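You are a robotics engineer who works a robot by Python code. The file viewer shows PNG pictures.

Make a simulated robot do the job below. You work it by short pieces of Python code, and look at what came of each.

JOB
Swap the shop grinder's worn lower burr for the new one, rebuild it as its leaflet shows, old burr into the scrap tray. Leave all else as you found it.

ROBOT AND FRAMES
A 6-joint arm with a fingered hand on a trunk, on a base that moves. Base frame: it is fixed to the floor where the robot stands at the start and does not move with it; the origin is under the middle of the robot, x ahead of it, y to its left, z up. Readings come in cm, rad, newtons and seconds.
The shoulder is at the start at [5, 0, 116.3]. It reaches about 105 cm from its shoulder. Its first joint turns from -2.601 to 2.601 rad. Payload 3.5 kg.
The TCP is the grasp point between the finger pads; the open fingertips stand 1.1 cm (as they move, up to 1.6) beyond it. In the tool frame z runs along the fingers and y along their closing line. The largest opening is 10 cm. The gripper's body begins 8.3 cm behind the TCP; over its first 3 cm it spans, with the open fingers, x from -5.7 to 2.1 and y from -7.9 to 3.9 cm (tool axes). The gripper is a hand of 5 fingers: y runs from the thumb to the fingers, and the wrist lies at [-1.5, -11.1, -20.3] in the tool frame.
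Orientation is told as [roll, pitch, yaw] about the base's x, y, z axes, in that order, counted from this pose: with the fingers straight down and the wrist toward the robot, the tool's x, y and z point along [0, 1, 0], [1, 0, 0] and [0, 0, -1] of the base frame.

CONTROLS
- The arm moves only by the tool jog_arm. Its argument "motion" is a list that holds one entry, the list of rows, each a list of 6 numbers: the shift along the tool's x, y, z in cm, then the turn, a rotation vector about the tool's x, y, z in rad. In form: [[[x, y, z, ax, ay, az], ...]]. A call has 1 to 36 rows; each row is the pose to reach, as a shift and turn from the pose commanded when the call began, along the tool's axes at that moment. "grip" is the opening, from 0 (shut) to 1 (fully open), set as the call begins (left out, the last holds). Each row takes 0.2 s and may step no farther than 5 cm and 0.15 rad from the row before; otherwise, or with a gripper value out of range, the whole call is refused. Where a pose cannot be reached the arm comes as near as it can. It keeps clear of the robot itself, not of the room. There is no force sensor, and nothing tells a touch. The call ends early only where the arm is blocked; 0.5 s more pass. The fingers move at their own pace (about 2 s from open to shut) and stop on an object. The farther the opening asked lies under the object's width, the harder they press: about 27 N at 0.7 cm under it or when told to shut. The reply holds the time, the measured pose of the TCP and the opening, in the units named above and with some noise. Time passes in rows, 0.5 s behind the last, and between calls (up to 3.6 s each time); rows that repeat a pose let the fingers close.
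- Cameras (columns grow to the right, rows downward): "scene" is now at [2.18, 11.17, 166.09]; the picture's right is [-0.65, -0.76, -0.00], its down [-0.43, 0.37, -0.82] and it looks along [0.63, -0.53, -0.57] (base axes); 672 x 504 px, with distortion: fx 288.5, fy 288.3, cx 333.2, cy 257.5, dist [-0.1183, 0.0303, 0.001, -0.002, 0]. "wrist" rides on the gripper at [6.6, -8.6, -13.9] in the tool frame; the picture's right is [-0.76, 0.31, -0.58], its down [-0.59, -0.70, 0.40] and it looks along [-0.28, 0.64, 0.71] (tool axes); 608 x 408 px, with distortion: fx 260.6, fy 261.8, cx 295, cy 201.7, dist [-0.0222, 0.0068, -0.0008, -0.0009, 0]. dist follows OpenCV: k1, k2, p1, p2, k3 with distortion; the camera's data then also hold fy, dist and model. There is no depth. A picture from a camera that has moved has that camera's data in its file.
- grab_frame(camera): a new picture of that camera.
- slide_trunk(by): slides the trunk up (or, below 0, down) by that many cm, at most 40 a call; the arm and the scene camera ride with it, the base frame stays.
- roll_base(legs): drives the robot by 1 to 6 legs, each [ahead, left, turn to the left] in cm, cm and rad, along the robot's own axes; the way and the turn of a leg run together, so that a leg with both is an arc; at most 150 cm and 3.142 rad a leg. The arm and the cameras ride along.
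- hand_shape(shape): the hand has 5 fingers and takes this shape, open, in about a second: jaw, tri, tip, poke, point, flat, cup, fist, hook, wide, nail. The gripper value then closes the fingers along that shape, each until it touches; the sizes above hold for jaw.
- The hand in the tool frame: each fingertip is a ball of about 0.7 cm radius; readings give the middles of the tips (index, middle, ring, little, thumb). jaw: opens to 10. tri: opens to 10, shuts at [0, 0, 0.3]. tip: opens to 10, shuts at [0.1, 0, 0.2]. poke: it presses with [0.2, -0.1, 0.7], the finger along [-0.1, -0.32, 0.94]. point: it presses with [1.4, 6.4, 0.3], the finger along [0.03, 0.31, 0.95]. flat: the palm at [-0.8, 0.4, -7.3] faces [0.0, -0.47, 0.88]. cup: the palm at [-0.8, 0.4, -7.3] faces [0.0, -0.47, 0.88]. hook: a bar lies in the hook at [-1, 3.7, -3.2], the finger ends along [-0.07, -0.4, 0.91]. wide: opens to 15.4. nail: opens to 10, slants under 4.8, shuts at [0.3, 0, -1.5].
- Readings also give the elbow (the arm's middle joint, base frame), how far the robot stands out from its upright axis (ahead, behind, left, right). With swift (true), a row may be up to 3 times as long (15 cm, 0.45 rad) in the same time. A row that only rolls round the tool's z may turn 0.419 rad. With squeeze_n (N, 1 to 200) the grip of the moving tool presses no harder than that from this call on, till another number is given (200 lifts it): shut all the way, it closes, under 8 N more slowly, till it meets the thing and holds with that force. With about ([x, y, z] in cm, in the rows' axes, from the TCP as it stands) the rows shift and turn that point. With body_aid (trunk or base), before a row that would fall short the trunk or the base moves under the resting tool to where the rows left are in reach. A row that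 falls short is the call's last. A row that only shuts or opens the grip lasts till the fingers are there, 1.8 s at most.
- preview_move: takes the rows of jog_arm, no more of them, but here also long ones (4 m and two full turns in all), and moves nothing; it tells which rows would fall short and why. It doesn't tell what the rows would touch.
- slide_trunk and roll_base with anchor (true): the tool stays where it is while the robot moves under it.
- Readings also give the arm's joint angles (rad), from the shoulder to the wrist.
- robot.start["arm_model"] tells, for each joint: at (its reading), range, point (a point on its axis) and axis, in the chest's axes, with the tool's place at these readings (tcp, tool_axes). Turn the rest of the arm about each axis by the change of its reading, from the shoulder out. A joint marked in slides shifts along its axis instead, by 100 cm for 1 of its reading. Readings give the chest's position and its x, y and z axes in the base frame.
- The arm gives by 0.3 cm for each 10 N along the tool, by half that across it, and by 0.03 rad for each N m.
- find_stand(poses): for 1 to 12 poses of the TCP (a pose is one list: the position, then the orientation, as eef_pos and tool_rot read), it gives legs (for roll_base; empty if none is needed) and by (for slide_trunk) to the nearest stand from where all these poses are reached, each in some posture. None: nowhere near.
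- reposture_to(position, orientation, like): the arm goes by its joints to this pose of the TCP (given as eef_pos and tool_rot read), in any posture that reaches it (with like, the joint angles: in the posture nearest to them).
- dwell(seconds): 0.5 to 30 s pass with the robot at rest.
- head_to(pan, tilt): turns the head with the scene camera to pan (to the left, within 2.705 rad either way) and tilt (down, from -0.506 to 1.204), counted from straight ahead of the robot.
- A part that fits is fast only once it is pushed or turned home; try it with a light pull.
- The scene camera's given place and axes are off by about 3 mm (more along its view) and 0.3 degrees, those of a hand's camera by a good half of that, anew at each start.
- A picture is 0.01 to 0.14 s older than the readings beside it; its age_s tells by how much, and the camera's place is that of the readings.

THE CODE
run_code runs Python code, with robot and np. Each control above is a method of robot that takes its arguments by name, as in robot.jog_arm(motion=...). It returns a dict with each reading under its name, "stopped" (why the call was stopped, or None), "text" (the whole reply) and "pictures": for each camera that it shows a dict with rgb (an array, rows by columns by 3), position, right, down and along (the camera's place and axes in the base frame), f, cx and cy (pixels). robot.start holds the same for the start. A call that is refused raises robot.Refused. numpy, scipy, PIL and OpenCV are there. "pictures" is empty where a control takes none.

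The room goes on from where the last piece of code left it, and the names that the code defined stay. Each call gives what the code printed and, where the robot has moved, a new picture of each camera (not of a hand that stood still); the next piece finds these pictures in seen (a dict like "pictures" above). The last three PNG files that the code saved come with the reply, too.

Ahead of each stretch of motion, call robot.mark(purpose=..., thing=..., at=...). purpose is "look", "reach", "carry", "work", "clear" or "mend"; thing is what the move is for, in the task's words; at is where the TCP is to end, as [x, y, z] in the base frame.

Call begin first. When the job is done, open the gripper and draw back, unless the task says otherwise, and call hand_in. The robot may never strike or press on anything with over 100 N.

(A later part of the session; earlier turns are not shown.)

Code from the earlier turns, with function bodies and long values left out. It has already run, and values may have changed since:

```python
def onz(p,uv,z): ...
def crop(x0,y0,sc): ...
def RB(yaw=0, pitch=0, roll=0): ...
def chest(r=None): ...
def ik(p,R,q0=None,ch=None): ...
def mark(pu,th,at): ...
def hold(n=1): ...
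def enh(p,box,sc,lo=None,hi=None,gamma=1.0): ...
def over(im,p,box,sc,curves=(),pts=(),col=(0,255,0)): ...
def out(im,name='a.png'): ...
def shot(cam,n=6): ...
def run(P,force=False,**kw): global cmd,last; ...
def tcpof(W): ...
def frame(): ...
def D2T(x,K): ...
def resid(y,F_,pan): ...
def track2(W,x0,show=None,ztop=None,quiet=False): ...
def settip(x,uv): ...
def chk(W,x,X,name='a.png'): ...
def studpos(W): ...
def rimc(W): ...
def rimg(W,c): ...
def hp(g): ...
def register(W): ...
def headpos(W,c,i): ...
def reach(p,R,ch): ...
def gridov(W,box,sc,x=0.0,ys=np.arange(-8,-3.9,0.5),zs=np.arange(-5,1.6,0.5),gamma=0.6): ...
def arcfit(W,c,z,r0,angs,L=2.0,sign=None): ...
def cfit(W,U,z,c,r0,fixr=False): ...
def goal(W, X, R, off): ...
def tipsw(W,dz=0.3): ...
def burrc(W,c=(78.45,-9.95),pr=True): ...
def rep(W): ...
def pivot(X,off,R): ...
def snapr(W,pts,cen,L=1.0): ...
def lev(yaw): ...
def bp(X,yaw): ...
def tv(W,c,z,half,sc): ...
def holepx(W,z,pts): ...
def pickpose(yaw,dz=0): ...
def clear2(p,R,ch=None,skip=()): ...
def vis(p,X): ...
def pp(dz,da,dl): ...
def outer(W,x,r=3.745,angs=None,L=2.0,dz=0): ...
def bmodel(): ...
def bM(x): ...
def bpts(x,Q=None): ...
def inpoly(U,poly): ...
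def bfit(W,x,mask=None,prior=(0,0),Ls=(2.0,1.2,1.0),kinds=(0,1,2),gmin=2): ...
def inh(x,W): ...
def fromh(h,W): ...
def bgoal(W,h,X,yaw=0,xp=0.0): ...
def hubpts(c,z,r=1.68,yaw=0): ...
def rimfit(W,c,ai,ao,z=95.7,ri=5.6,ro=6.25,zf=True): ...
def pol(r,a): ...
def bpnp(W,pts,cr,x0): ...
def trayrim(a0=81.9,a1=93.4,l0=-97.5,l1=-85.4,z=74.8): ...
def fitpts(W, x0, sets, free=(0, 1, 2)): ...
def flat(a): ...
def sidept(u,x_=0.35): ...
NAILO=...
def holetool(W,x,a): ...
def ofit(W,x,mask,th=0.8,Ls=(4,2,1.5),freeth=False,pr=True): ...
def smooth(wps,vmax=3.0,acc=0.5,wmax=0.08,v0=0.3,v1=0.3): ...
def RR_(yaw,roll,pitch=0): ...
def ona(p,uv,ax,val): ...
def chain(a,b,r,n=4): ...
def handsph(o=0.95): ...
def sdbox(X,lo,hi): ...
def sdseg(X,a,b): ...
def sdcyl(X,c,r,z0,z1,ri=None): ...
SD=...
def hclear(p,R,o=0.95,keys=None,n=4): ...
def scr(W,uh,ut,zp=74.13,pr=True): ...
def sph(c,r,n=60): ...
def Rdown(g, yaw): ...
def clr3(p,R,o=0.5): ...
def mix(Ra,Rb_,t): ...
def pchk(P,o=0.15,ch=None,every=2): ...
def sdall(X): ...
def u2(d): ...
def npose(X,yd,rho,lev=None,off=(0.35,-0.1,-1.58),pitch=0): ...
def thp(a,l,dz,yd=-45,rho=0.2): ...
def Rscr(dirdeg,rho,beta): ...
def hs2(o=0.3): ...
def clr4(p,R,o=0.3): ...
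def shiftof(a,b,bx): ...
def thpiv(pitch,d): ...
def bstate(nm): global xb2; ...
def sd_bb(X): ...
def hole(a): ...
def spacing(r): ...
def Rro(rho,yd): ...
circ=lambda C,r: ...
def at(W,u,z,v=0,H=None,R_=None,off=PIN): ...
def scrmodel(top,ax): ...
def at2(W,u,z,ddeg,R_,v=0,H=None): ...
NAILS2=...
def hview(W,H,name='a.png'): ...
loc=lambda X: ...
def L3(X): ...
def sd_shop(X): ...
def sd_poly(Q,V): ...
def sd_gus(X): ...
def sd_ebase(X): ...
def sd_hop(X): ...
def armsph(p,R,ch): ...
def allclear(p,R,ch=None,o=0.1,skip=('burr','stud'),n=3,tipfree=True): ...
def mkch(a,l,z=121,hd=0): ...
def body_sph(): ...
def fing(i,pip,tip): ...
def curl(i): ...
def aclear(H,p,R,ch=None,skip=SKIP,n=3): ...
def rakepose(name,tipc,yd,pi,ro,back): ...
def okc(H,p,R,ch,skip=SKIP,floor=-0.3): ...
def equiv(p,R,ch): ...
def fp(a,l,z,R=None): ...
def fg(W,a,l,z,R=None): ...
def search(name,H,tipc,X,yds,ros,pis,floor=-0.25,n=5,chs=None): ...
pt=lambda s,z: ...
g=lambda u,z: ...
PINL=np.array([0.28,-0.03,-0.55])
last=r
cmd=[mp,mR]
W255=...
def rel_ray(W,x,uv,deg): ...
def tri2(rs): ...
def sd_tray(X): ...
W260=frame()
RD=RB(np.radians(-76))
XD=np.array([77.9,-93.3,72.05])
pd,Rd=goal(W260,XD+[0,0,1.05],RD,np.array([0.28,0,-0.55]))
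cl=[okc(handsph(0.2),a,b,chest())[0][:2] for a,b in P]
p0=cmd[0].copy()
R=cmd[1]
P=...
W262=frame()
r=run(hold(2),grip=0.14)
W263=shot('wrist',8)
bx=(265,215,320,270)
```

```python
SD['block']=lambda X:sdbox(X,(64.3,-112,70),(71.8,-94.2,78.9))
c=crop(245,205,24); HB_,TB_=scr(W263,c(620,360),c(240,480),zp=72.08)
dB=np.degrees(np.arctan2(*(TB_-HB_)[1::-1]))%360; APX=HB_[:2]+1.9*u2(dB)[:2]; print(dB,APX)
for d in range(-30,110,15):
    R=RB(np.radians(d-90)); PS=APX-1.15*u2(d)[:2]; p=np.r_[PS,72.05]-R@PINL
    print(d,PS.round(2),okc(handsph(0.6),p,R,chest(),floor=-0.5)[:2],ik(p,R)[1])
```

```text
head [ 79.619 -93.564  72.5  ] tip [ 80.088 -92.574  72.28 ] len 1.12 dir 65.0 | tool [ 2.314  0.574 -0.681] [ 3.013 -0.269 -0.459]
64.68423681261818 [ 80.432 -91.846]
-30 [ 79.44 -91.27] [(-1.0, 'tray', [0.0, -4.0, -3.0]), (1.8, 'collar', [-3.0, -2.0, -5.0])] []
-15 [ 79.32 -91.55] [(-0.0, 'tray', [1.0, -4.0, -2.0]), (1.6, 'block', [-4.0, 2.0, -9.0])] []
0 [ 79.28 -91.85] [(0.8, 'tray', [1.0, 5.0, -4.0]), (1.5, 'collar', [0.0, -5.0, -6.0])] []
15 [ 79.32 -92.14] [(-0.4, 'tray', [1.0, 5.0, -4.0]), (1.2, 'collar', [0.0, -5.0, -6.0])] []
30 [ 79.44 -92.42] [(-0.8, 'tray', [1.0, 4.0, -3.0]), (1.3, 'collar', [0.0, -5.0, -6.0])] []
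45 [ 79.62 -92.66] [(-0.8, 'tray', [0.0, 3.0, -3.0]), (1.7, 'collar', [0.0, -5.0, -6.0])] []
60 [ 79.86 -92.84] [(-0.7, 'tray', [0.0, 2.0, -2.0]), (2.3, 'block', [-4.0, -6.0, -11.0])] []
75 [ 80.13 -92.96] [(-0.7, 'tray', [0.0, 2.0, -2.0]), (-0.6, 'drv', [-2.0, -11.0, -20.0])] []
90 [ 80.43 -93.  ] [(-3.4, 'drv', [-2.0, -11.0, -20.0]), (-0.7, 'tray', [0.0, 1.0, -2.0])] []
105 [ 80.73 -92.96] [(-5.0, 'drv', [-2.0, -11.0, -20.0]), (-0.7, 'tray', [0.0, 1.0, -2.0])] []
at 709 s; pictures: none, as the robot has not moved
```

```python
BC=np.array([0.33,-0.08,-1.28])
def gb(W,a,l,z,R): return goal(W,[a,l,z],R,BC)
for yd,ro in ((-85,0.3),(-85,0.45),(-92,0.35),(-100,0.35),(-100,0.5)):
    R=RB(np.radians(yd),0,ro)
    print(yd,ro,[okc(handsph(-0.1),*gb(W263,a,l,72.92,R),chest(),floor=-0.3)[0][:2] for a,l in ((80.85,-93.9),(80.0,-93.7),(79.3,-93.3))], aclear(handsph(-0.1)[20:],*gb(W263,80,-93.7,72.92,R))[:1],ik(*gb(W263,80,-93.7,72.92,R))[0].round(2))
```

```text
-85 0.3 [(-0.0, 'tray'), (-0.0, 'block'), (-0.6, 'block')] [(-0.0, 'block', [-4.0, -1.0, -10.0])] [ 0.35  1.12  0.    0.21 -0.75 -0.73  1.73]
-85 0.45 [(-0.6, 'block'), (-0.9, 'block'), (-1.4, 'block')] [(-0.9, 'block', [-4.0, 2.0, -11.0])] [ 0.36  1.09  0.    0.2  -0.82 -0.58  1.88]
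-92 0.35 [(-0.3, 'tray'), (-0.5, 'block'), (-1.2, 'block')] [(-0.5, 'block', [-4.0, 2.0, -9.0])] [ 0.33  1.12  0.    0.21 -0.81 -0.77  1.91]
-100 0.35 [(-0.7, 'tray'), (-0.8, 'block'), (-1.5, 'block')] [(-0.8, 'block', [-4.0, 2.0, -9.0])] [ 0.31  1.12  0.    0.23 -0.82 -0.88  2.04]
-100 0.5 [(-1.4, 'block'), (-1.6, 'block'), (-1.9, 'block')] [(-1.6, 'block', [-4.0, 2.0, -9.0])] [ 0.31  1.09  0.    0.21 -0.93 -0.76  2.22]
at 709 s; pictures: none, as the robot has not moved
```

```python
R9=RB(np.radians(-88)); IB=np.array([0.26,1.78,-1.22])
gi=lambda a,l,z:goal(W263,[a,l,z],R9,IB)
p0=cmd[0].copy()
P=smooth([(p0+[0.3,0,1.3],cmd[1]),gi(79.6,-94.9,74.5),gi(80.3,-94.85,73.9),gi(80.33,-94.85,72.85)],vmax=1.1,acc=0.3,v1=0.2)
P+=[gi(a,l,72.82) for a,l in ((80.2,-94.6),(80.0,-94.35),(79.75,-94.12),(79.5,-93.95),(79.33,-93.75),(79.3,-93.6))]
cl=[okc(handsph(1.0),a,b,chest(),floor=-0.3)[0] for a,b in P]; print(cl)
print([round(float(np.linalg.norm(a+b@IB-HB_)),2) for a,b in P])
```

```text
[(0.7, 'block', [-4.0, 2.0, -6.0]), (0.9, 'block', [-4.0, 2.0, -6.0]), (1.1, 'block', [-4.0, 2.0, -5.0]), (1.4, 'tray', [0.0, 3.0, -3.0]), (0.8, 'tray', [1.0, -4.0, -2.0]), (0.1, 'tray', [1.0, -4.0, -2.0]), (-0.1, 'tray', [1.0, 5.0, -4.0]), (-0.2, 'tray', [1.0, 5.0, -4.0]), (-0.1, 'tray', [1.0, 5.0, -4.0]), (0.0, 'tray', [1.0, 5.0, -4.0]), (0.3, 'tray', [1.0, 5.0, -4.0]), (0.5, 'tray', [1.0, 5.0, -4.0]), (0.7, 'tray', [1.0, 5.0, -4.0]), (0.7, 'tray', [1.0, 5.0, -4.0])]
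[2.43, 2.62, 2.52, 2.23, 2.09, 1.71, 1.42, 1.37, 1.09, 0.77, 0.48, 0.34, 0.35, 0.37]
at 709 s; pictures: none, as the robot has not moved
```

```python
R9=RB(np.radians(-87),0,0.09); R9v=RB(np.radians(-88))
gi=lambda a,l,z,R=R9:goal(W263,[a,l,z],R,IB)
P=smooth([(p0+[0.4,0,1.3],cmd[1]),gi(79.6,-94.9,74.5),gi(80.15,-94.9,73.9),gi(80.2,-94.9,72.85)],vmax=1.1,acc=0.3,v1=0.2)
P+=[gi(a,l,72.82,mix(R9,R9v,t)) for a,l,t in ((80.12,-94.65,0),(79.98,-94.4,0.2),(79.75,-94.15,0.4),(79.5,-93.97,0.7),(79.33,-93.78,1),(79.3,-93.6,1))]
cl=[okc(handsph(1.0),a,b,chest(),floor=-0.3)[0][:2] for a,b in P]; print(cl)
if min(c_[0] for c_ in cl)>=0.1:
    mark('mend','screw beside the tray',P[-1][0])
    r=run(P,grip=0.2); print(r['fingertips']); W264=shot('wrist',8); out(enh(W264,(270,210,330,275),15,gamma=0.7),'a.png')
```

```text
[(0.7, 'block'), (0.9, 'block'), (1.1, 'block'), (1.4, 'block'), (1.1, 'tray'), (0.5, 'tray'), (0.2, 'tray'), (0.1, 'tray'), (0.1, 'tray'), (0.2, 'tray'), (0.4, 'tray'), (0.6, 'tray'), (0.7, 'tray'), (0.7, 'tray')]
t 712.1 pos [ 78.99  -91.701  71.4  ] err [0.054 0.043 0.116] rerr [-4. -5. -2.] gap 1.98 q [0.279, 1.164, 0.0, 0.246, -0.721, -1.068, 1.606]
[[0.28, 1.78, -1.35], [-0.93, -1.18, -3.24], [-2.39, -1.56, -4.14], [-3.27, -1.62, -4.88], [0.28, -1.71, -1.49]]
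at 712 s; pictures: scene, wrist, a.png
```

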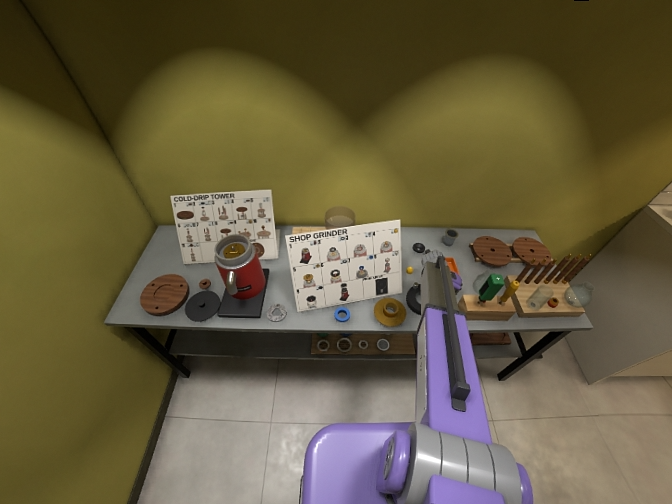

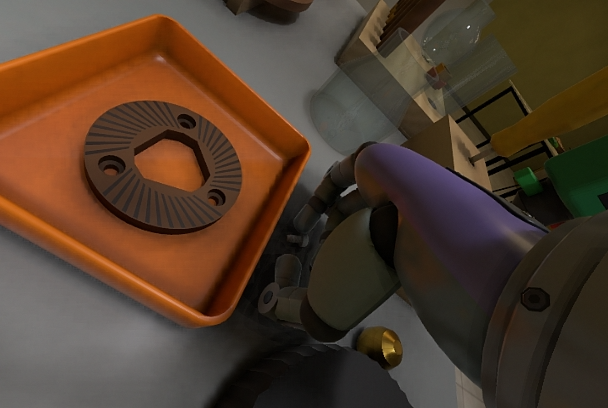

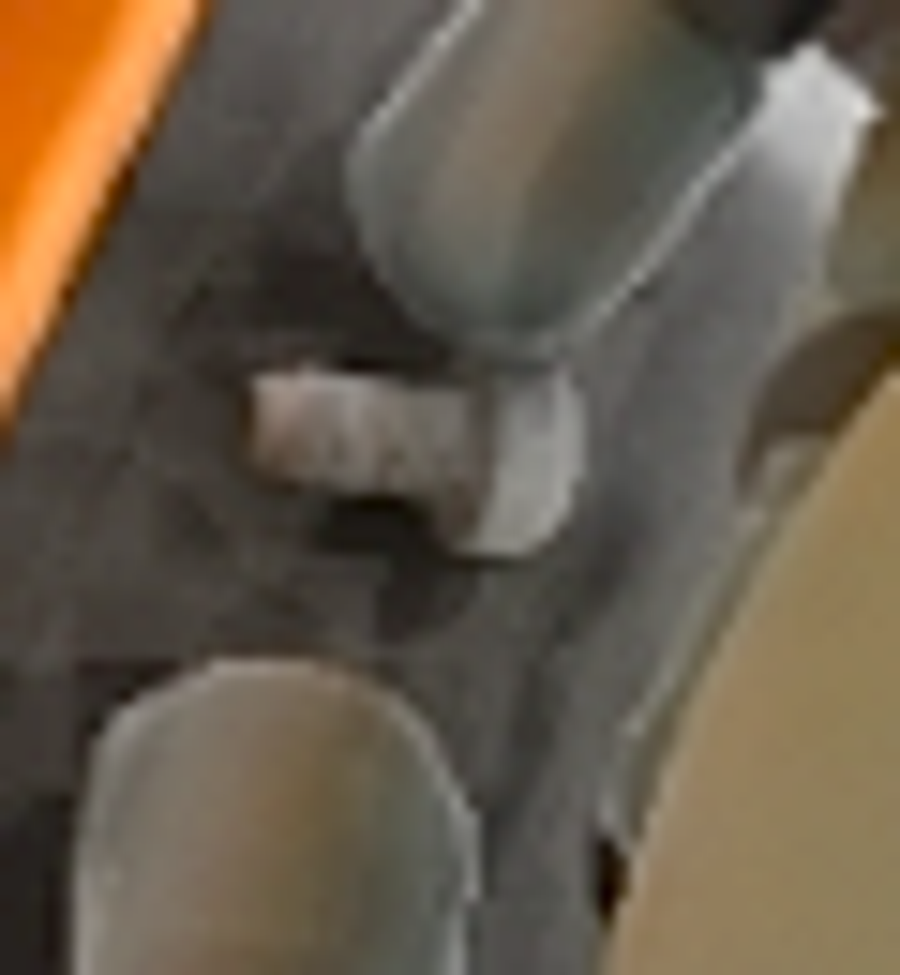

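```python
c=crop(270,210,15); HB_,TB_=scr(W264,c(508,452),c(268,420),zp=72.08)
dB=np.degrees(np.arctan2(*(TB_-HB_)[1::-1]))%360; APX=HB_[:2]+1.9*u2(dB)[:2]; pt_,Rt=tcpof(W264); print(dB,APX,Rt.T@(np.r_[APX,72.05]-pt_))
```

```text
head [ 78.754 -92.364  72.5  ] tip [ 79.759 -91.884  72.28 ] len 1.14 dir 26.0 | tool [-0.226  0.611 -1.001] [ 0.791  0.161 -0.777]
25.515989274552105 [ 80.468 -91.545] [ 1.51  -0.158 -0.545]
at 712 s; pictures: none, as the robot has not moved
```

```python
R=cmd[1]; pg=cmd[0]+R@np.array([0.05,-0.05,0.15])
mark('reach','screw beside the tray',pg)
r=run([(pg,R)]*2+[(pg,R)]*3,grip=0.09,squeeze_n=5); Wt=frame()
r=run(hold(3),grip=0,squeeze_n=5); print(r['fingertips'],spacing(r))
W265=frame()
r=run([(pg+[-0.1*k,0,z],R) for k,z in enumerate((0.6,1.3,2.0))]); print(r['fingertips'],spacing(r))
W266=frame(); bx=(270,220,322,275); out(np.hstack([enh(W,bx,8,gamma=0.8) for W in (Wt,W265,W266)]),'a.png')
```

```text
t 713.7 pos [ 79.009 -91.695  71.26 ] err [ 0.024 -0.002  0.126] rerr [-1. -4. -3.] gap 0.58 q [0.278, 1.161, 0.0, 0.248, -0.719, -1.066, 1.604]
t 714.9 pos [ 79.005 -91.717  71.23 ] err [ 0.02  -0.024  0.096] rerr [-1. -4. -3.] gap 0.01 q [0.279, 1.161, 0.0, 0.248, -0.719, -1.066, 1.604]
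[[0.54, 0.57, -1.72], [-0.89, -1.36, -3.55], [-2.27, -1.71, -4.37], [-3.25, -1.66, -5.2], [0.33, -0.84, -1.76]] 1.4261135999632004
t 715.9 pos [ 78.734 -91.683  73.   ] err [-0.05   0.01  -0.134] rerr [-1. -6. -3.] gap 0.01 q [0.281, 1.185, 0.0, 0.237, -0.71, -1.082, 1.585]
[[0.54, 0.57, -1.72], [-0.71, -1.59, -4.54], [-2.34, -1.87, -5.35], [-3.19, -1.8, -6.01], [0.34, -0.68, -1.55]] 1.277262698116562
at 716 s; pictures: scene, wrist, a.png
```

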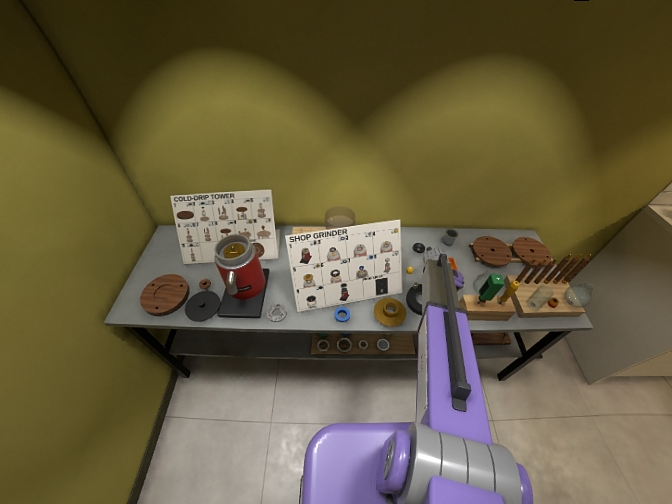

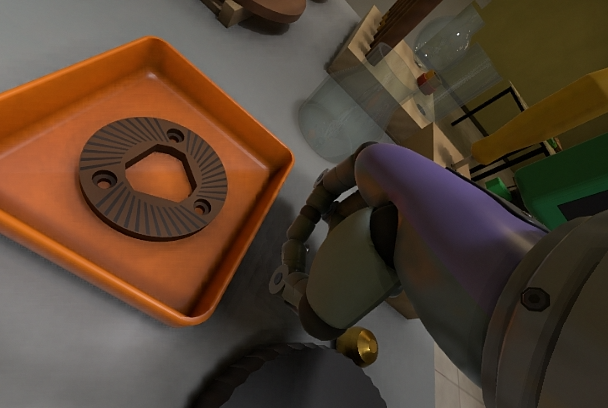

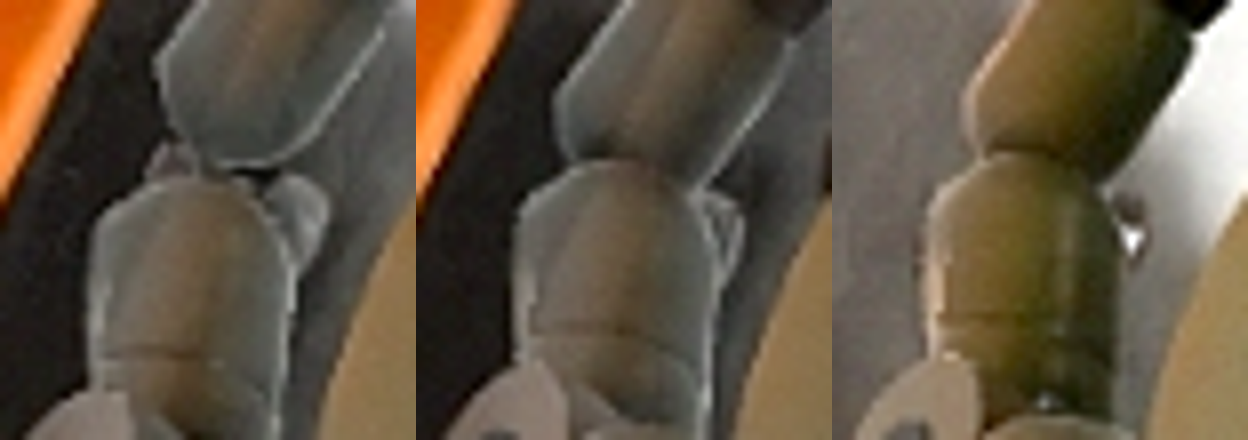

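```python
RI=RB(np.radians(-30)); H2=hole(120); print(H2)
pe=H2-0.9*RI[:,0]+[0,0,2.6]
wp=[(np.array([78.3,-91.0,77.0]),cmd[1]),(np.array([77.2,-85,80.5]),RB(-0.75)),(np.array([72,-73,80.6]),RB(-0.05)),(np.array([68.5,-58,78.3]),RB(0.3)),(np.array([65.0,-43,76.8]),RB(0.35)),(np.array([63.4,-33,76.3]),RB(0.25)),(np.array([63.6,-26,76]),RB(-0.15)),(pe,RI)]
P=smooth(wp,vmax=3.2,acc=0.4,wmax=0.11)
cl=[aclear(handsph(0.1),a,b,skip=('burr','stud'),n=1)[0][:2] for a,b in P]; print(len(P),cl,min(reach(a,b,chest()) for a,b in P))
pf=H2-0.5*RI[:,0]+[0,0,-0.4]; print(aclear(handsph(0.8),pf,RI,skip=('burr','stud','bb','bench')),ik(pf,RI))
if min(c_[0] for c_ in cl)>1.2:
    mark('carry','screw to the new burr',pf)
    r=run(P); print(r['fingertips'],spacing(r))
    W267=shot('wrist',5); out(enh(W267,(262,220,322,285),14,gamma=0.8),'a.png')
```

```text
[ 64.658 -21.59   72.535]
42 [(1.6, 'block'), (1.6, 'block'), (2.0, 'block'), (2.9, 'block'), (3.3, 'block'), (3.9, 'block'), (4.5, 'block'), (5.0, 'drv'), (5.7, 'drv'), (6.1, 'collar'), (6.2, 'post1'), (5.9, 'post1'), (5.4, 'post1'), (4.7, 'post1'), (4.1, 'post1'), (4.0, 'post1'), (4.4, 'post1'), (4.5, 'shop'), (4.5, 'shop'), (4.3, 'carrier'), (3.7, 'carrier'), (3.7, 'carrier'), (3.5, 'shop'), (3.3, 'shop'), (3.2, 'shop'), (3.1, 'shop'), (3.0, 'shop'), (2.8, 'shop'), (2.6, 'shop'), (2.5, 'shop'), (2.1, 'shop'), (1.7, 'shop'), (1.9, 'shop'), (2.7, 'shop'), (3.5, 'shop'), (3.9, 'shop'), (4.0, 'bb'), (3.8, 'bb'), (3.6, 'bb'), (3.5, 'bb'), (3.4, 'bb'), (3.3, 'bb')] 49.81585214327645
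[(2.0, 'plate', [1.0, -4.0, -2.0]), (3.6, 'spout', [7.0, -9.0, -15.0]), (5.0, 'shop', [-3.0, 3.0, -4.0])] (array([-0.818,  1.142,  0.   ,  0.191, -0.719, -1.103,  1.677]), [])
t 723.6 pos [ 63.661 -25.133  76.   ] err [-0.002  0.14   0.09 ] rerr [-2. -2.  3.] gap 0.01 q [-0.759, 1.161, 0.0, 0.124, -0.698, -0.899, 1.365]
t 725.2 pos [ 64.177 -22.3    75.03 ] err [-0.031  0.069 -0.105] rerr [-4.  0.  1.] gap 0.01 q [-0.817, 1.182, 0.0, 0.176, -0.707, -1.133, 1.646]
[[0.6, 0.36, -1.58], [-0.71, -1.59, -4.54], [-2.33, -1.77, -5.28], [-3.2, -1.82, -6.09], [0.22, -0.77, -1.69]] 1.197246841716444
at 725 s; pictures: scene, wrist, a.png
```

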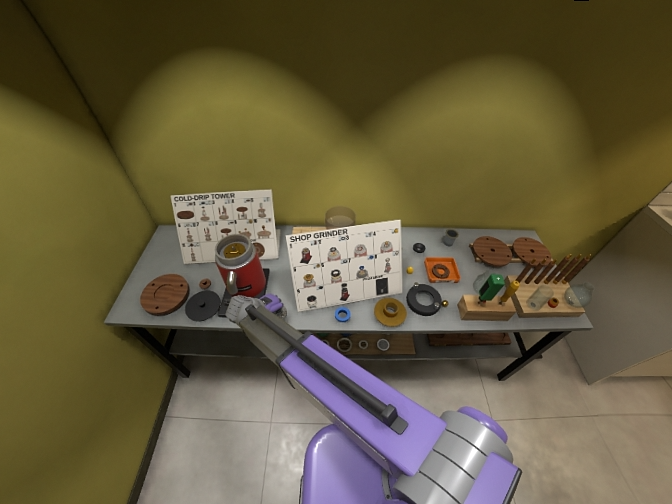

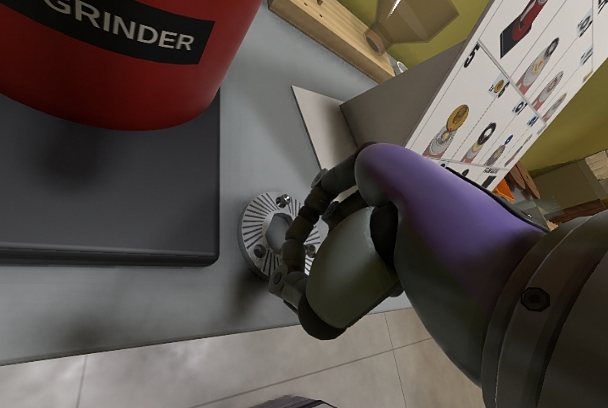

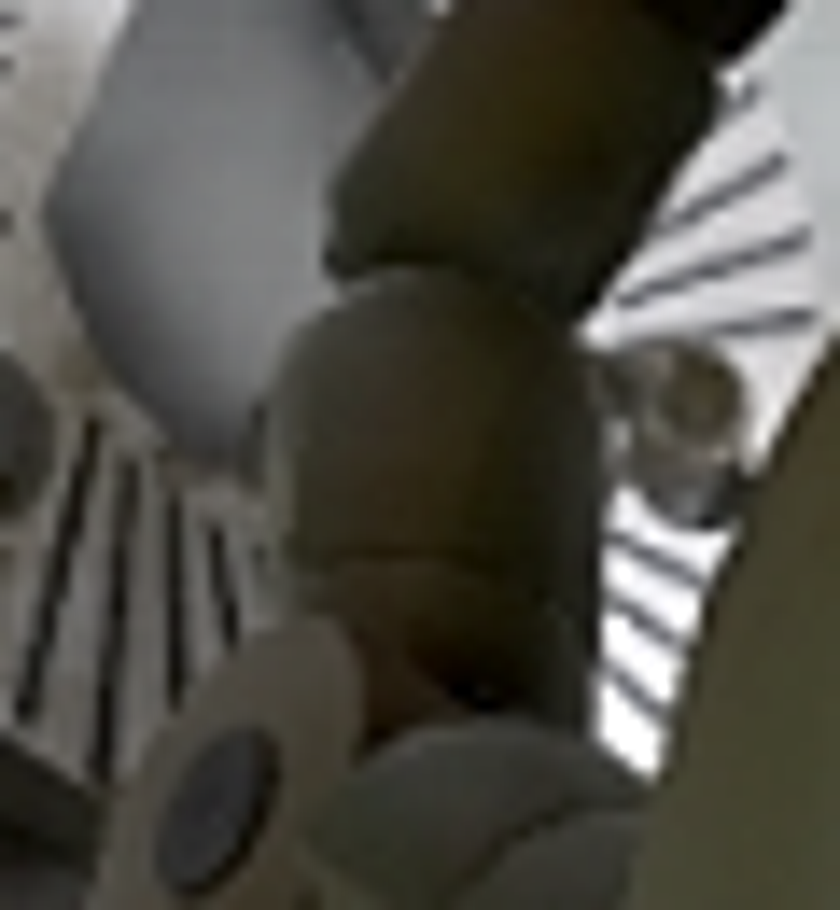

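```python
x1=bfit(W267,np.array([66.25,-23.9,72.68,0,0,0.036]),mask=[NAILS2],prior=(30,3),Ls=(3.5,2,1.2,1.0)); xB=x1.copy(); xB[3:5]=0; H2=hole(120)
print('B',tri2([rel_ray(W267,x1,crop(262,220,14)(693,398),-120),rel_ray(W255,np.array([66.152,-23.97,72.535,0,0,0.0366]),crop(218,195,16)(362,232),-120)]))
pg,Rg=goal(W267,H2,RI,np.array([0.46,-0.09,0.35]))
P=smooth([(pg+[0,0,1.0],Rg),(pg,Rg)],vmax=0.9,acc=0.25,v1=0.2)
r=run(P); W268=shot('wrist',8); out(enh(W268,(265,215,325,280),15,gamma=0.7),'a.png')
x1=bfit(W268,x1,mask=[NAILS2],prior=(30,3),Ls=(3,2,1.2,1.0)); xB=x1.copy(); xB[3:5]=0; H2=hole(120); pt_,Rt=tcpof(W268); print('hole in tool',Rt.T@(H2-pt_))
b_=np.array((240,175,360,295)); out(over(enh(W268,tuple(b_),8,gamma=0.7),W268,b_,8,curves=[bpts(x1)]),'b.png')
```

```text
bfit [ 66.287 -24.019  72.668] tilt [ 0.2 -0.1] yaw 2.1 n 62 rms 0.31
B (array([0.145, 0.39 , 0.613]), [0.02, 0.02])
t 726.9 pos [ 64.677 -22.016  72.91 ] err [ 0.031 -0.013  0.016] rerr [ 4. -0. -2.] gap 0.01 q [-0.815, 1.155, 0.0, 0.19, -0.71, -1.112, 1.669]
bfit [ 66.289 -23.926  72.615] tilt [-0.1  0.1] yaw 2.4 n 34 rms 0.32
hole in tool [ 0.389 -0.116  0.452]
at 727 s; pictures: scene, wrist, a.png, b.png
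```

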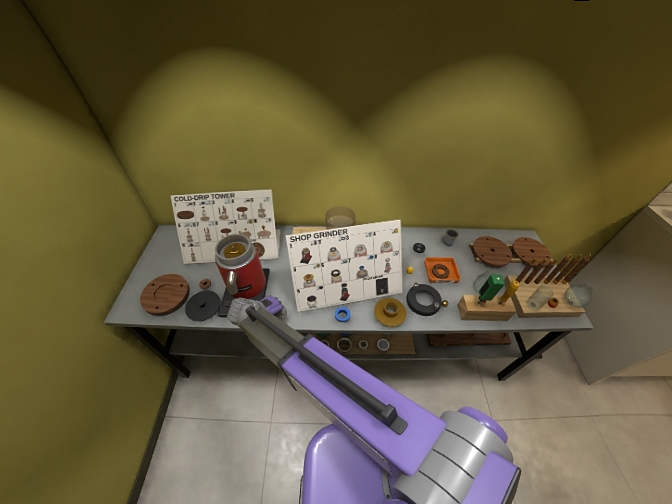

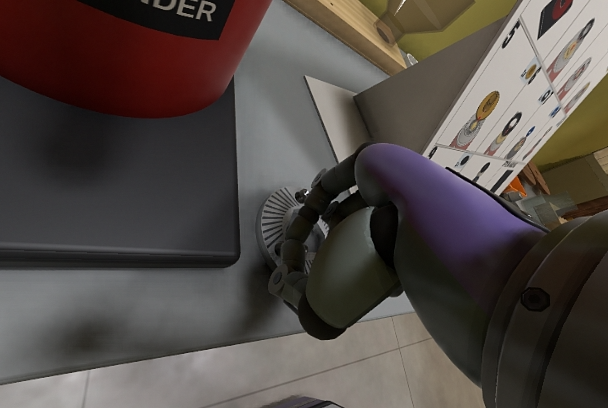

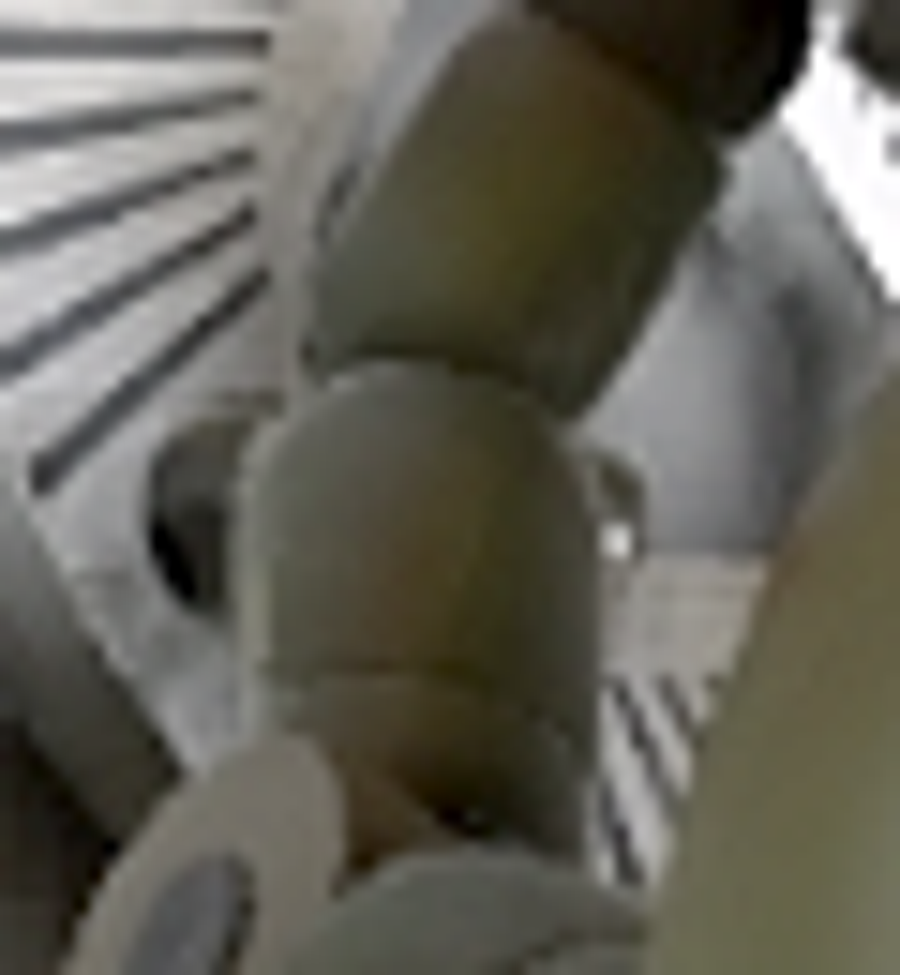

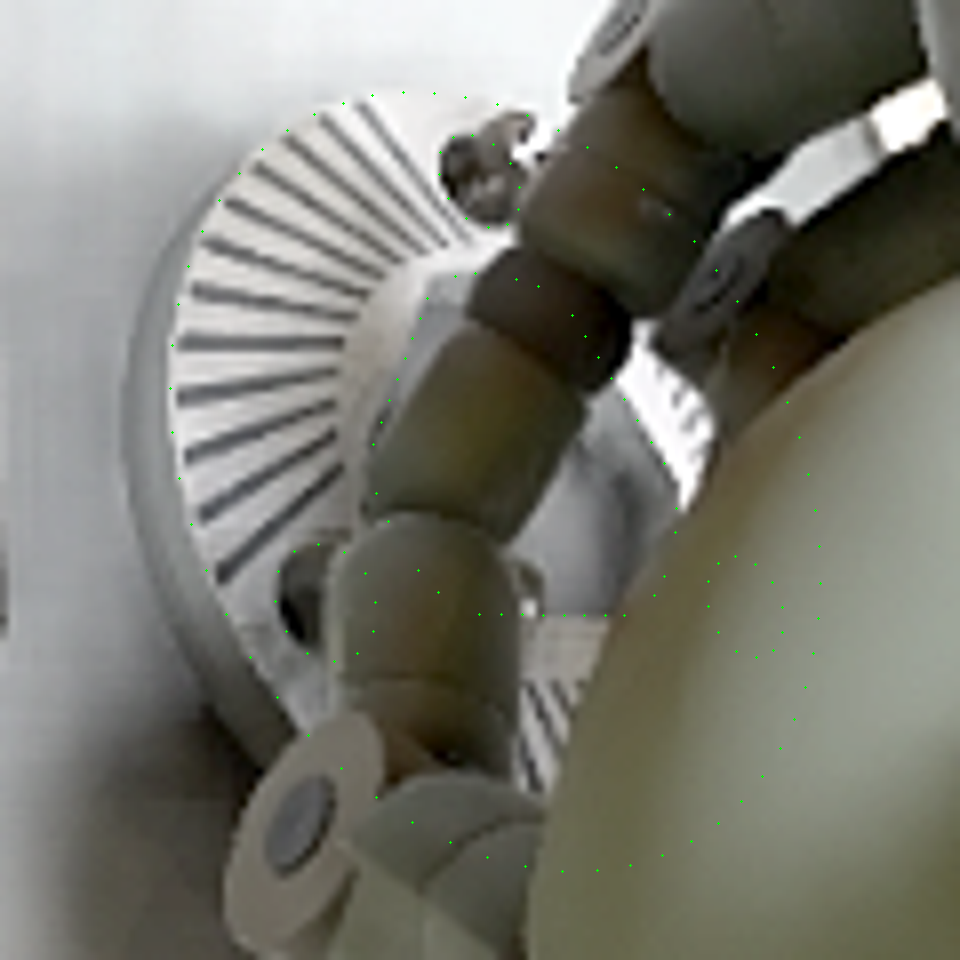

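```python
R=cmd[1]; pg=cmd[0]+R@np.array([-0.16,-0.08,0.73])
mark('work','screw into the new burr',pg)
r=run([(cmd[0]+R@np.array([-0.14,-0.07,0.35]),R),(pg,R),(pg,R)])
W269=frame()
r=run(hold(3),grip=0.14); print(r['fingertips'])
W270=shot('wrist',8); bx=(268,215,323,275); out(np.hstack([enh(W269,bx,12,gamma=0.7),enh(W270,bx,12,gamma=0.7)]),'a.png')
```

```text
t 727.5 pos [ 64.554 -22.021  72.16 ] err [ 0.056  0.078 -0.003] rerr [ 2.  1. -2.] gap 0.01 q [-0.815, 1.143, 0.0, 0.192, -0.716, -1.103, 1.679]
t 729.3 pos [ 64.551 -22.012  72.17 ] err [0.053 0.087 0.007] rerr [ 4. -0. -2.] gap 1.46 q [-0.815, 1.143, 0.0, 0.192, -0.716, -1.103, 1.679]
[[0.27, 1.51, -1.49], [-0.87, -1.19, -3.36], [-2.28, -1.67, -4.05], [-3.31, -1.6, -4.86], [0.3, -1.48, -1.5]]
at 729 s; pictures: scene, wrist, a.png
```

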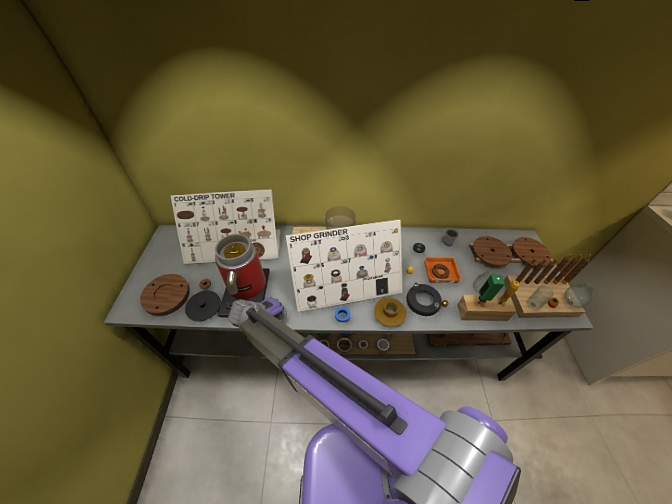

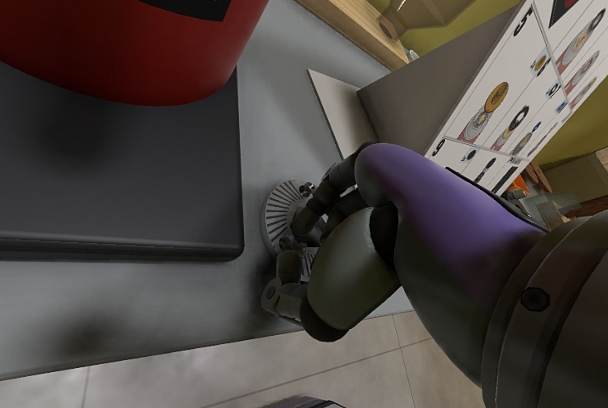

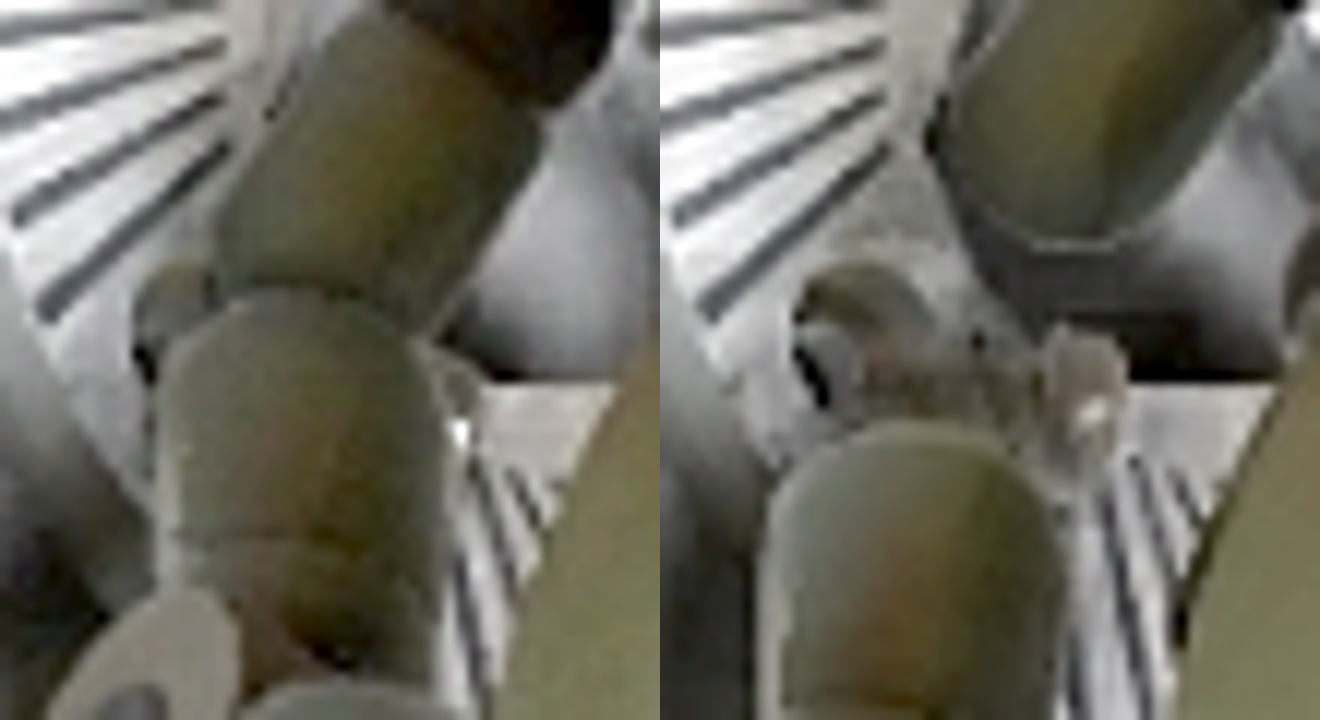

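```python
x1=bfit(W270,x1,mask=[np.array(NAILO),np.array([(282,232),(282,260),(312,260),(312,232)])],prior=(30,3),Ls=(3,2,1.2,1.0)); xB=x1.copy(); xB[3:5]=0; H2=hole(120); pt_,Rt=tcpof(W270); print('hole in tool',Rt.T@(H2-pt_))
bx=np.array((276,228,316,262)); im=enh(W270,tuple(bx),24,gamma=0.8); out(over(im,W270,bx,24,curves=[circ(H2,0.5)],pts=[H2]),'a.png')
c=crop(268,215,12); HB_,TB_=scr(W270,c(1072-660,405),c(880-660,365),zp=xB[2]+0.02); print(HB_-H2,TB_-H2)
```

```text
bfit [ 66.29  -23.881  72.561] tilt [-0.5 -0.1] yaw 2.7 n 39 rms 0.35
hole in tool [ 0.538  0.038 -0.237]
head [ 64.398 -22.506  73.001] tip [ 64.615 -21.411  72.781] len 1.14 dir 79.0 | tool [-0.503  0.211 -0.681] [ 0.552 -0.151 -0.456]
[-0.373 -0.989  0.44 ] [-0.156  0.106  0.22 ]
at 729 s; pictures: a.png
```

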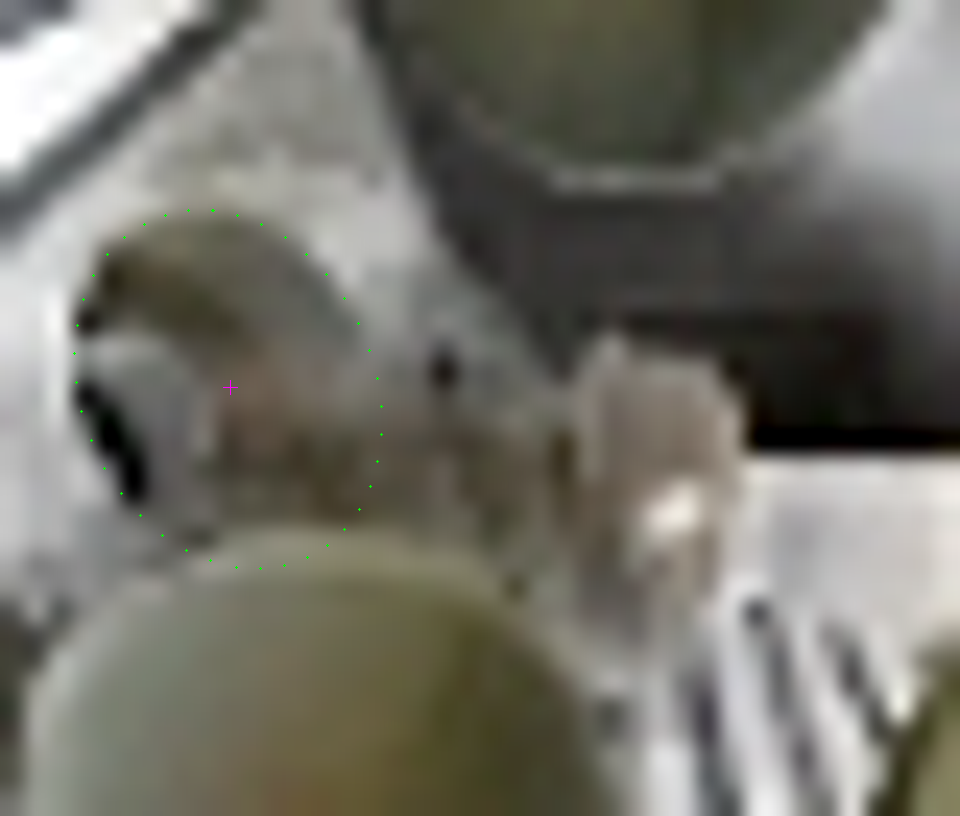

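```python
PIN=np.array([0.32,-0.1,-0.5]); RN=RB(np.radians(-22)); dd=69
g=lambda u,z,v=0:at2(W270,u,z,dd,RN,v=v,H=H2)
P=[(cmd[0]+cmd[1]@np.array([-0.5,0.12,-0.03]),mix(cmd[1],g(0,0)[1],0.2)),(g(-1.4,0.33,-0.03)[0],mix(cmd[1],g(0,0)[1],0.6)),g(-2.1,0.3,-0.05),g(-2.4,0.2,-0.05)]
print([aclear(handsph(0.8),a,b,skip=('burr','stud','bb','bench'),n=1)[0][:2] for a,b in P])
r=run(P)
r=run([g(-2.4,0.12)]*3,grip=0,squeeze_n=5); W271=frame()
P=[g(u,z) for u,z in ((-2.2,0.1),(-2.0,0.1),(-1.8,0.1),(-1.62,0.12),(-1.45,0.16),(-1.3,0.22),(-1.15,0.28),(-1.05,0.32))]
r=run(P); W272=shot('wrist',6); bx=(258,212,313,272); out(np.hstack([enh(W271,bx,12,gamma=0.7),enh(W272,bx,12,gamma=0.7)]),'a.png')
```

```text
[(2.5, 'plate'), (3.3, 'plate'), (3.5, 'shop'), (3.4, 'shop')]
t 730.5 pos [ 63.943 -24.08   72.14 ] err [0.075 0.132 0.038] rerr [ 1.  1. -2.] gap 1.46 q [-0.791, 1.119, 0.0, 0.162, -0.738, -0.984, 1.566]
t 731.6 pos [ 63.377 -26.323  71.99 ] err [0.091 0.02  0.029] rerr [-2. -5.  1.] gap 0.95 q [-0.756, 1.093, 0.0, 0.134, -0.756, -0.86, 1.443]
t 735.0 pos [ 63.162 -27.075  72.02 ] err [-0.026  0.138  0.001] rerr [ 0. -1. -4.] gap 0.0 q [-0.728, 1.08, 0.0, 0.119, -0.74, -0.75, 1.306]
at 735 s; pictures: scene, wrist, a.png
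```

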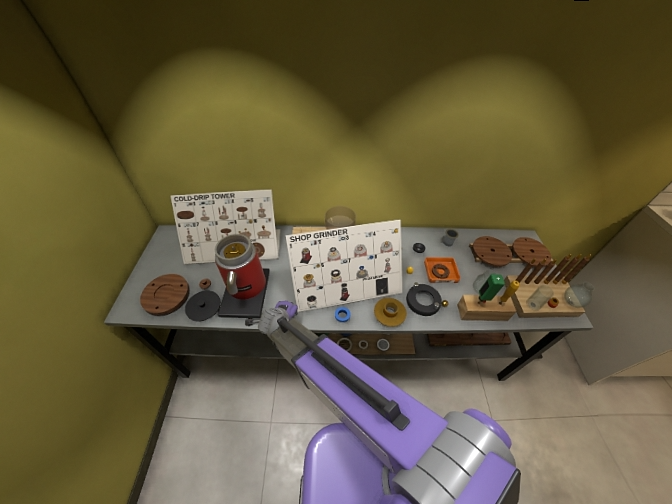

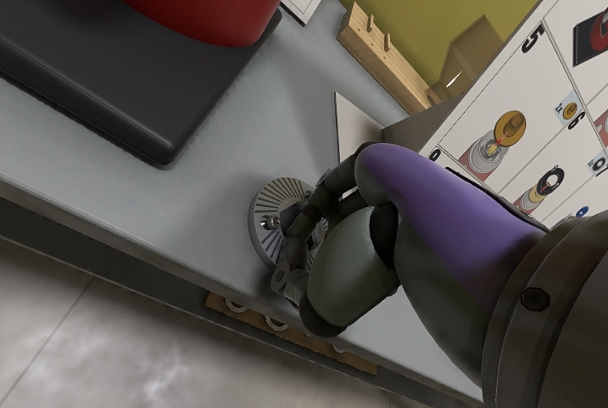

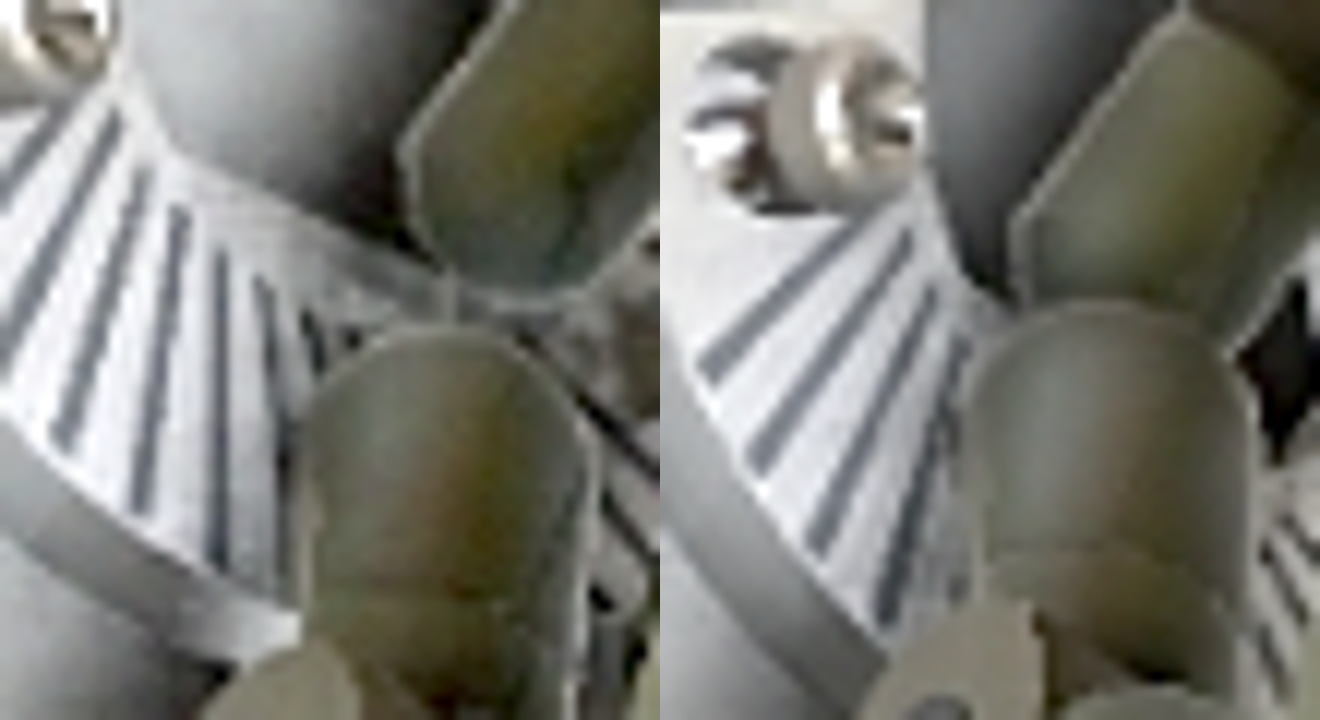

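```python
_shot,_frame=shot,frame
def shot(cam,n=6):
    W=_shot(cam,n); W['cmd']=(cmd[0].copy(),cmd[1].copy()); return W
def frame():
    W=_frame(); W['cmd']=(cmd[0].copy(),cmd[1].copy()); return W
def goal(W,X,R,off):
    pt,Rt=tcpof(W); c0,R0c=W['cmd']; dR=Rt@R0c.T; return np.array(X,float)-R@np.array(off,float)-(pt-c0), dR.T@R
W272=shot('wrist',10)
out(enh(W272,(230,160,350,290),8,gamma=0.7),'a.png')
S206=shot('scene',8); out(enh(S206,(235,290,305,340),14),'b.png')
print(last['fingertips'])
```

```text
[[0.53, 0.69, -1.61], [-0.78, -1.54, -4.21], [-2.3, -1.84, -4.89], [-3.19, -1.66, -5.84], [0.22, -0.46, -1.61]]
at 735 s; pictures: a.png, b.png
```

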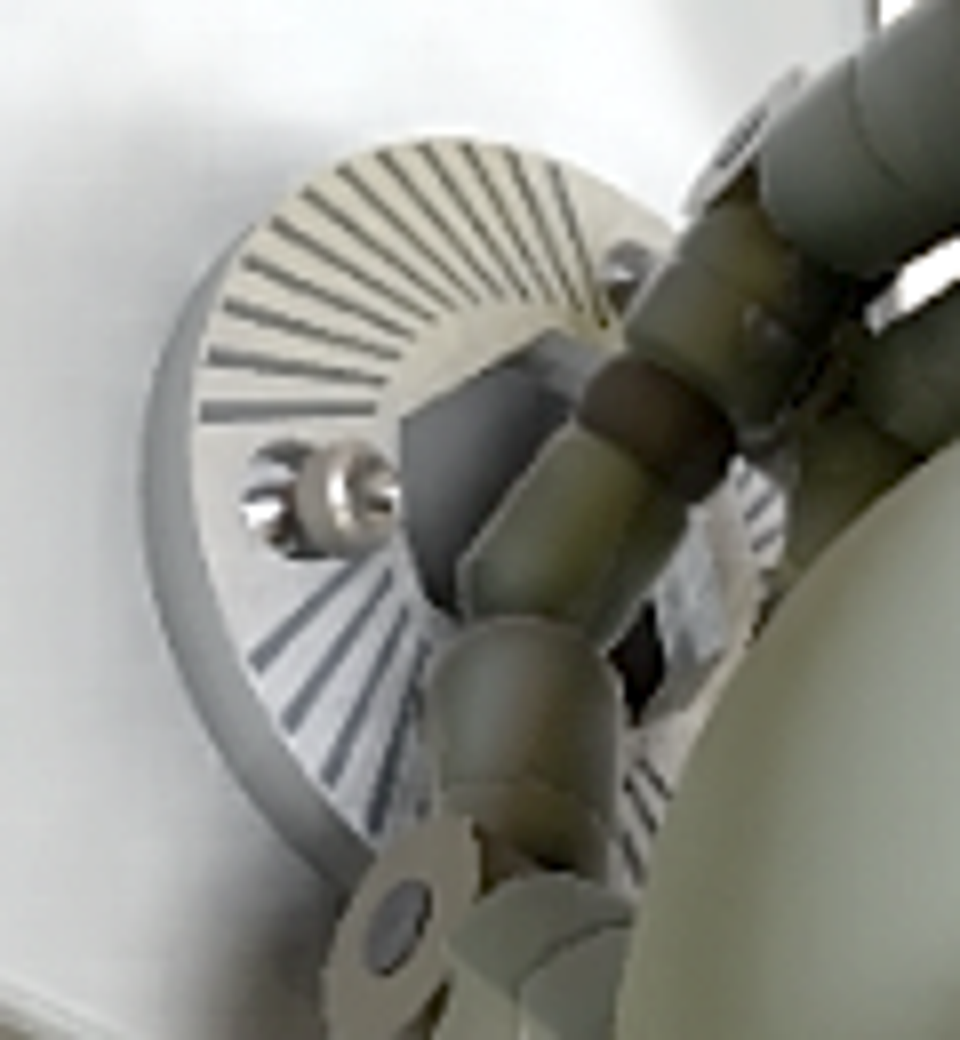

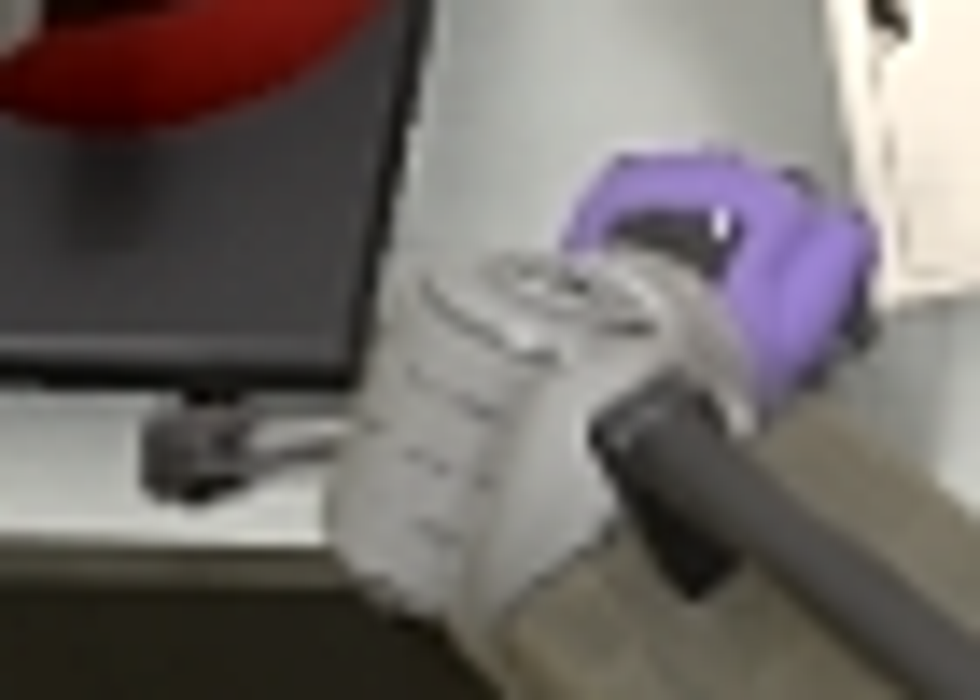

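```python
p0=cmd[0].copy(); RG=RB(0.45,-0.01); p1=np.array([64.3,-28.3,78.6])
P=smooth([(p0+[0,0.1,1.6],cmd[1]),(p0+[0.3,-0.3,4],mix(cmd[1],RG,0.4)),(p1,RG)],vmax=1.4,acc=0.35,wmax=0.12)
cl=[aclear(handsph(0.1),a,b,skip=('burr','stud','bb','bench'),n=1)[0][:2] for a,b in P]; print(cl)
if min(c_[0] for c_ in cl)>0.7:
    mark('clear','new burr',p1)
    r=run(P); W273=shot('wrist',10); out(enh(W273,(190,160,320,290),8,gamma=0.8),'a.png')
```

```text
[(2.1, 'shop'), (2.4, 'shop'), (2.7, 'shop'), (2.9, 'shop'), (3.0, 'shop'), (3.0, 'shop'), (3.0, 'shop'), (3.0, 'shop'), (3.0, 'shop')]
t 737.2 pos [ 64.353 -28.349  78.5  ] err [ 0.053 -0.049 -0.1  ] rerr [-3. -0.  2.] gap 0.0 q [-0.579, 1.168, 0.0, 0.07, -0.173, -0.522, 0.26]
at 737 s; pictures: scene, wrist, a.png
```

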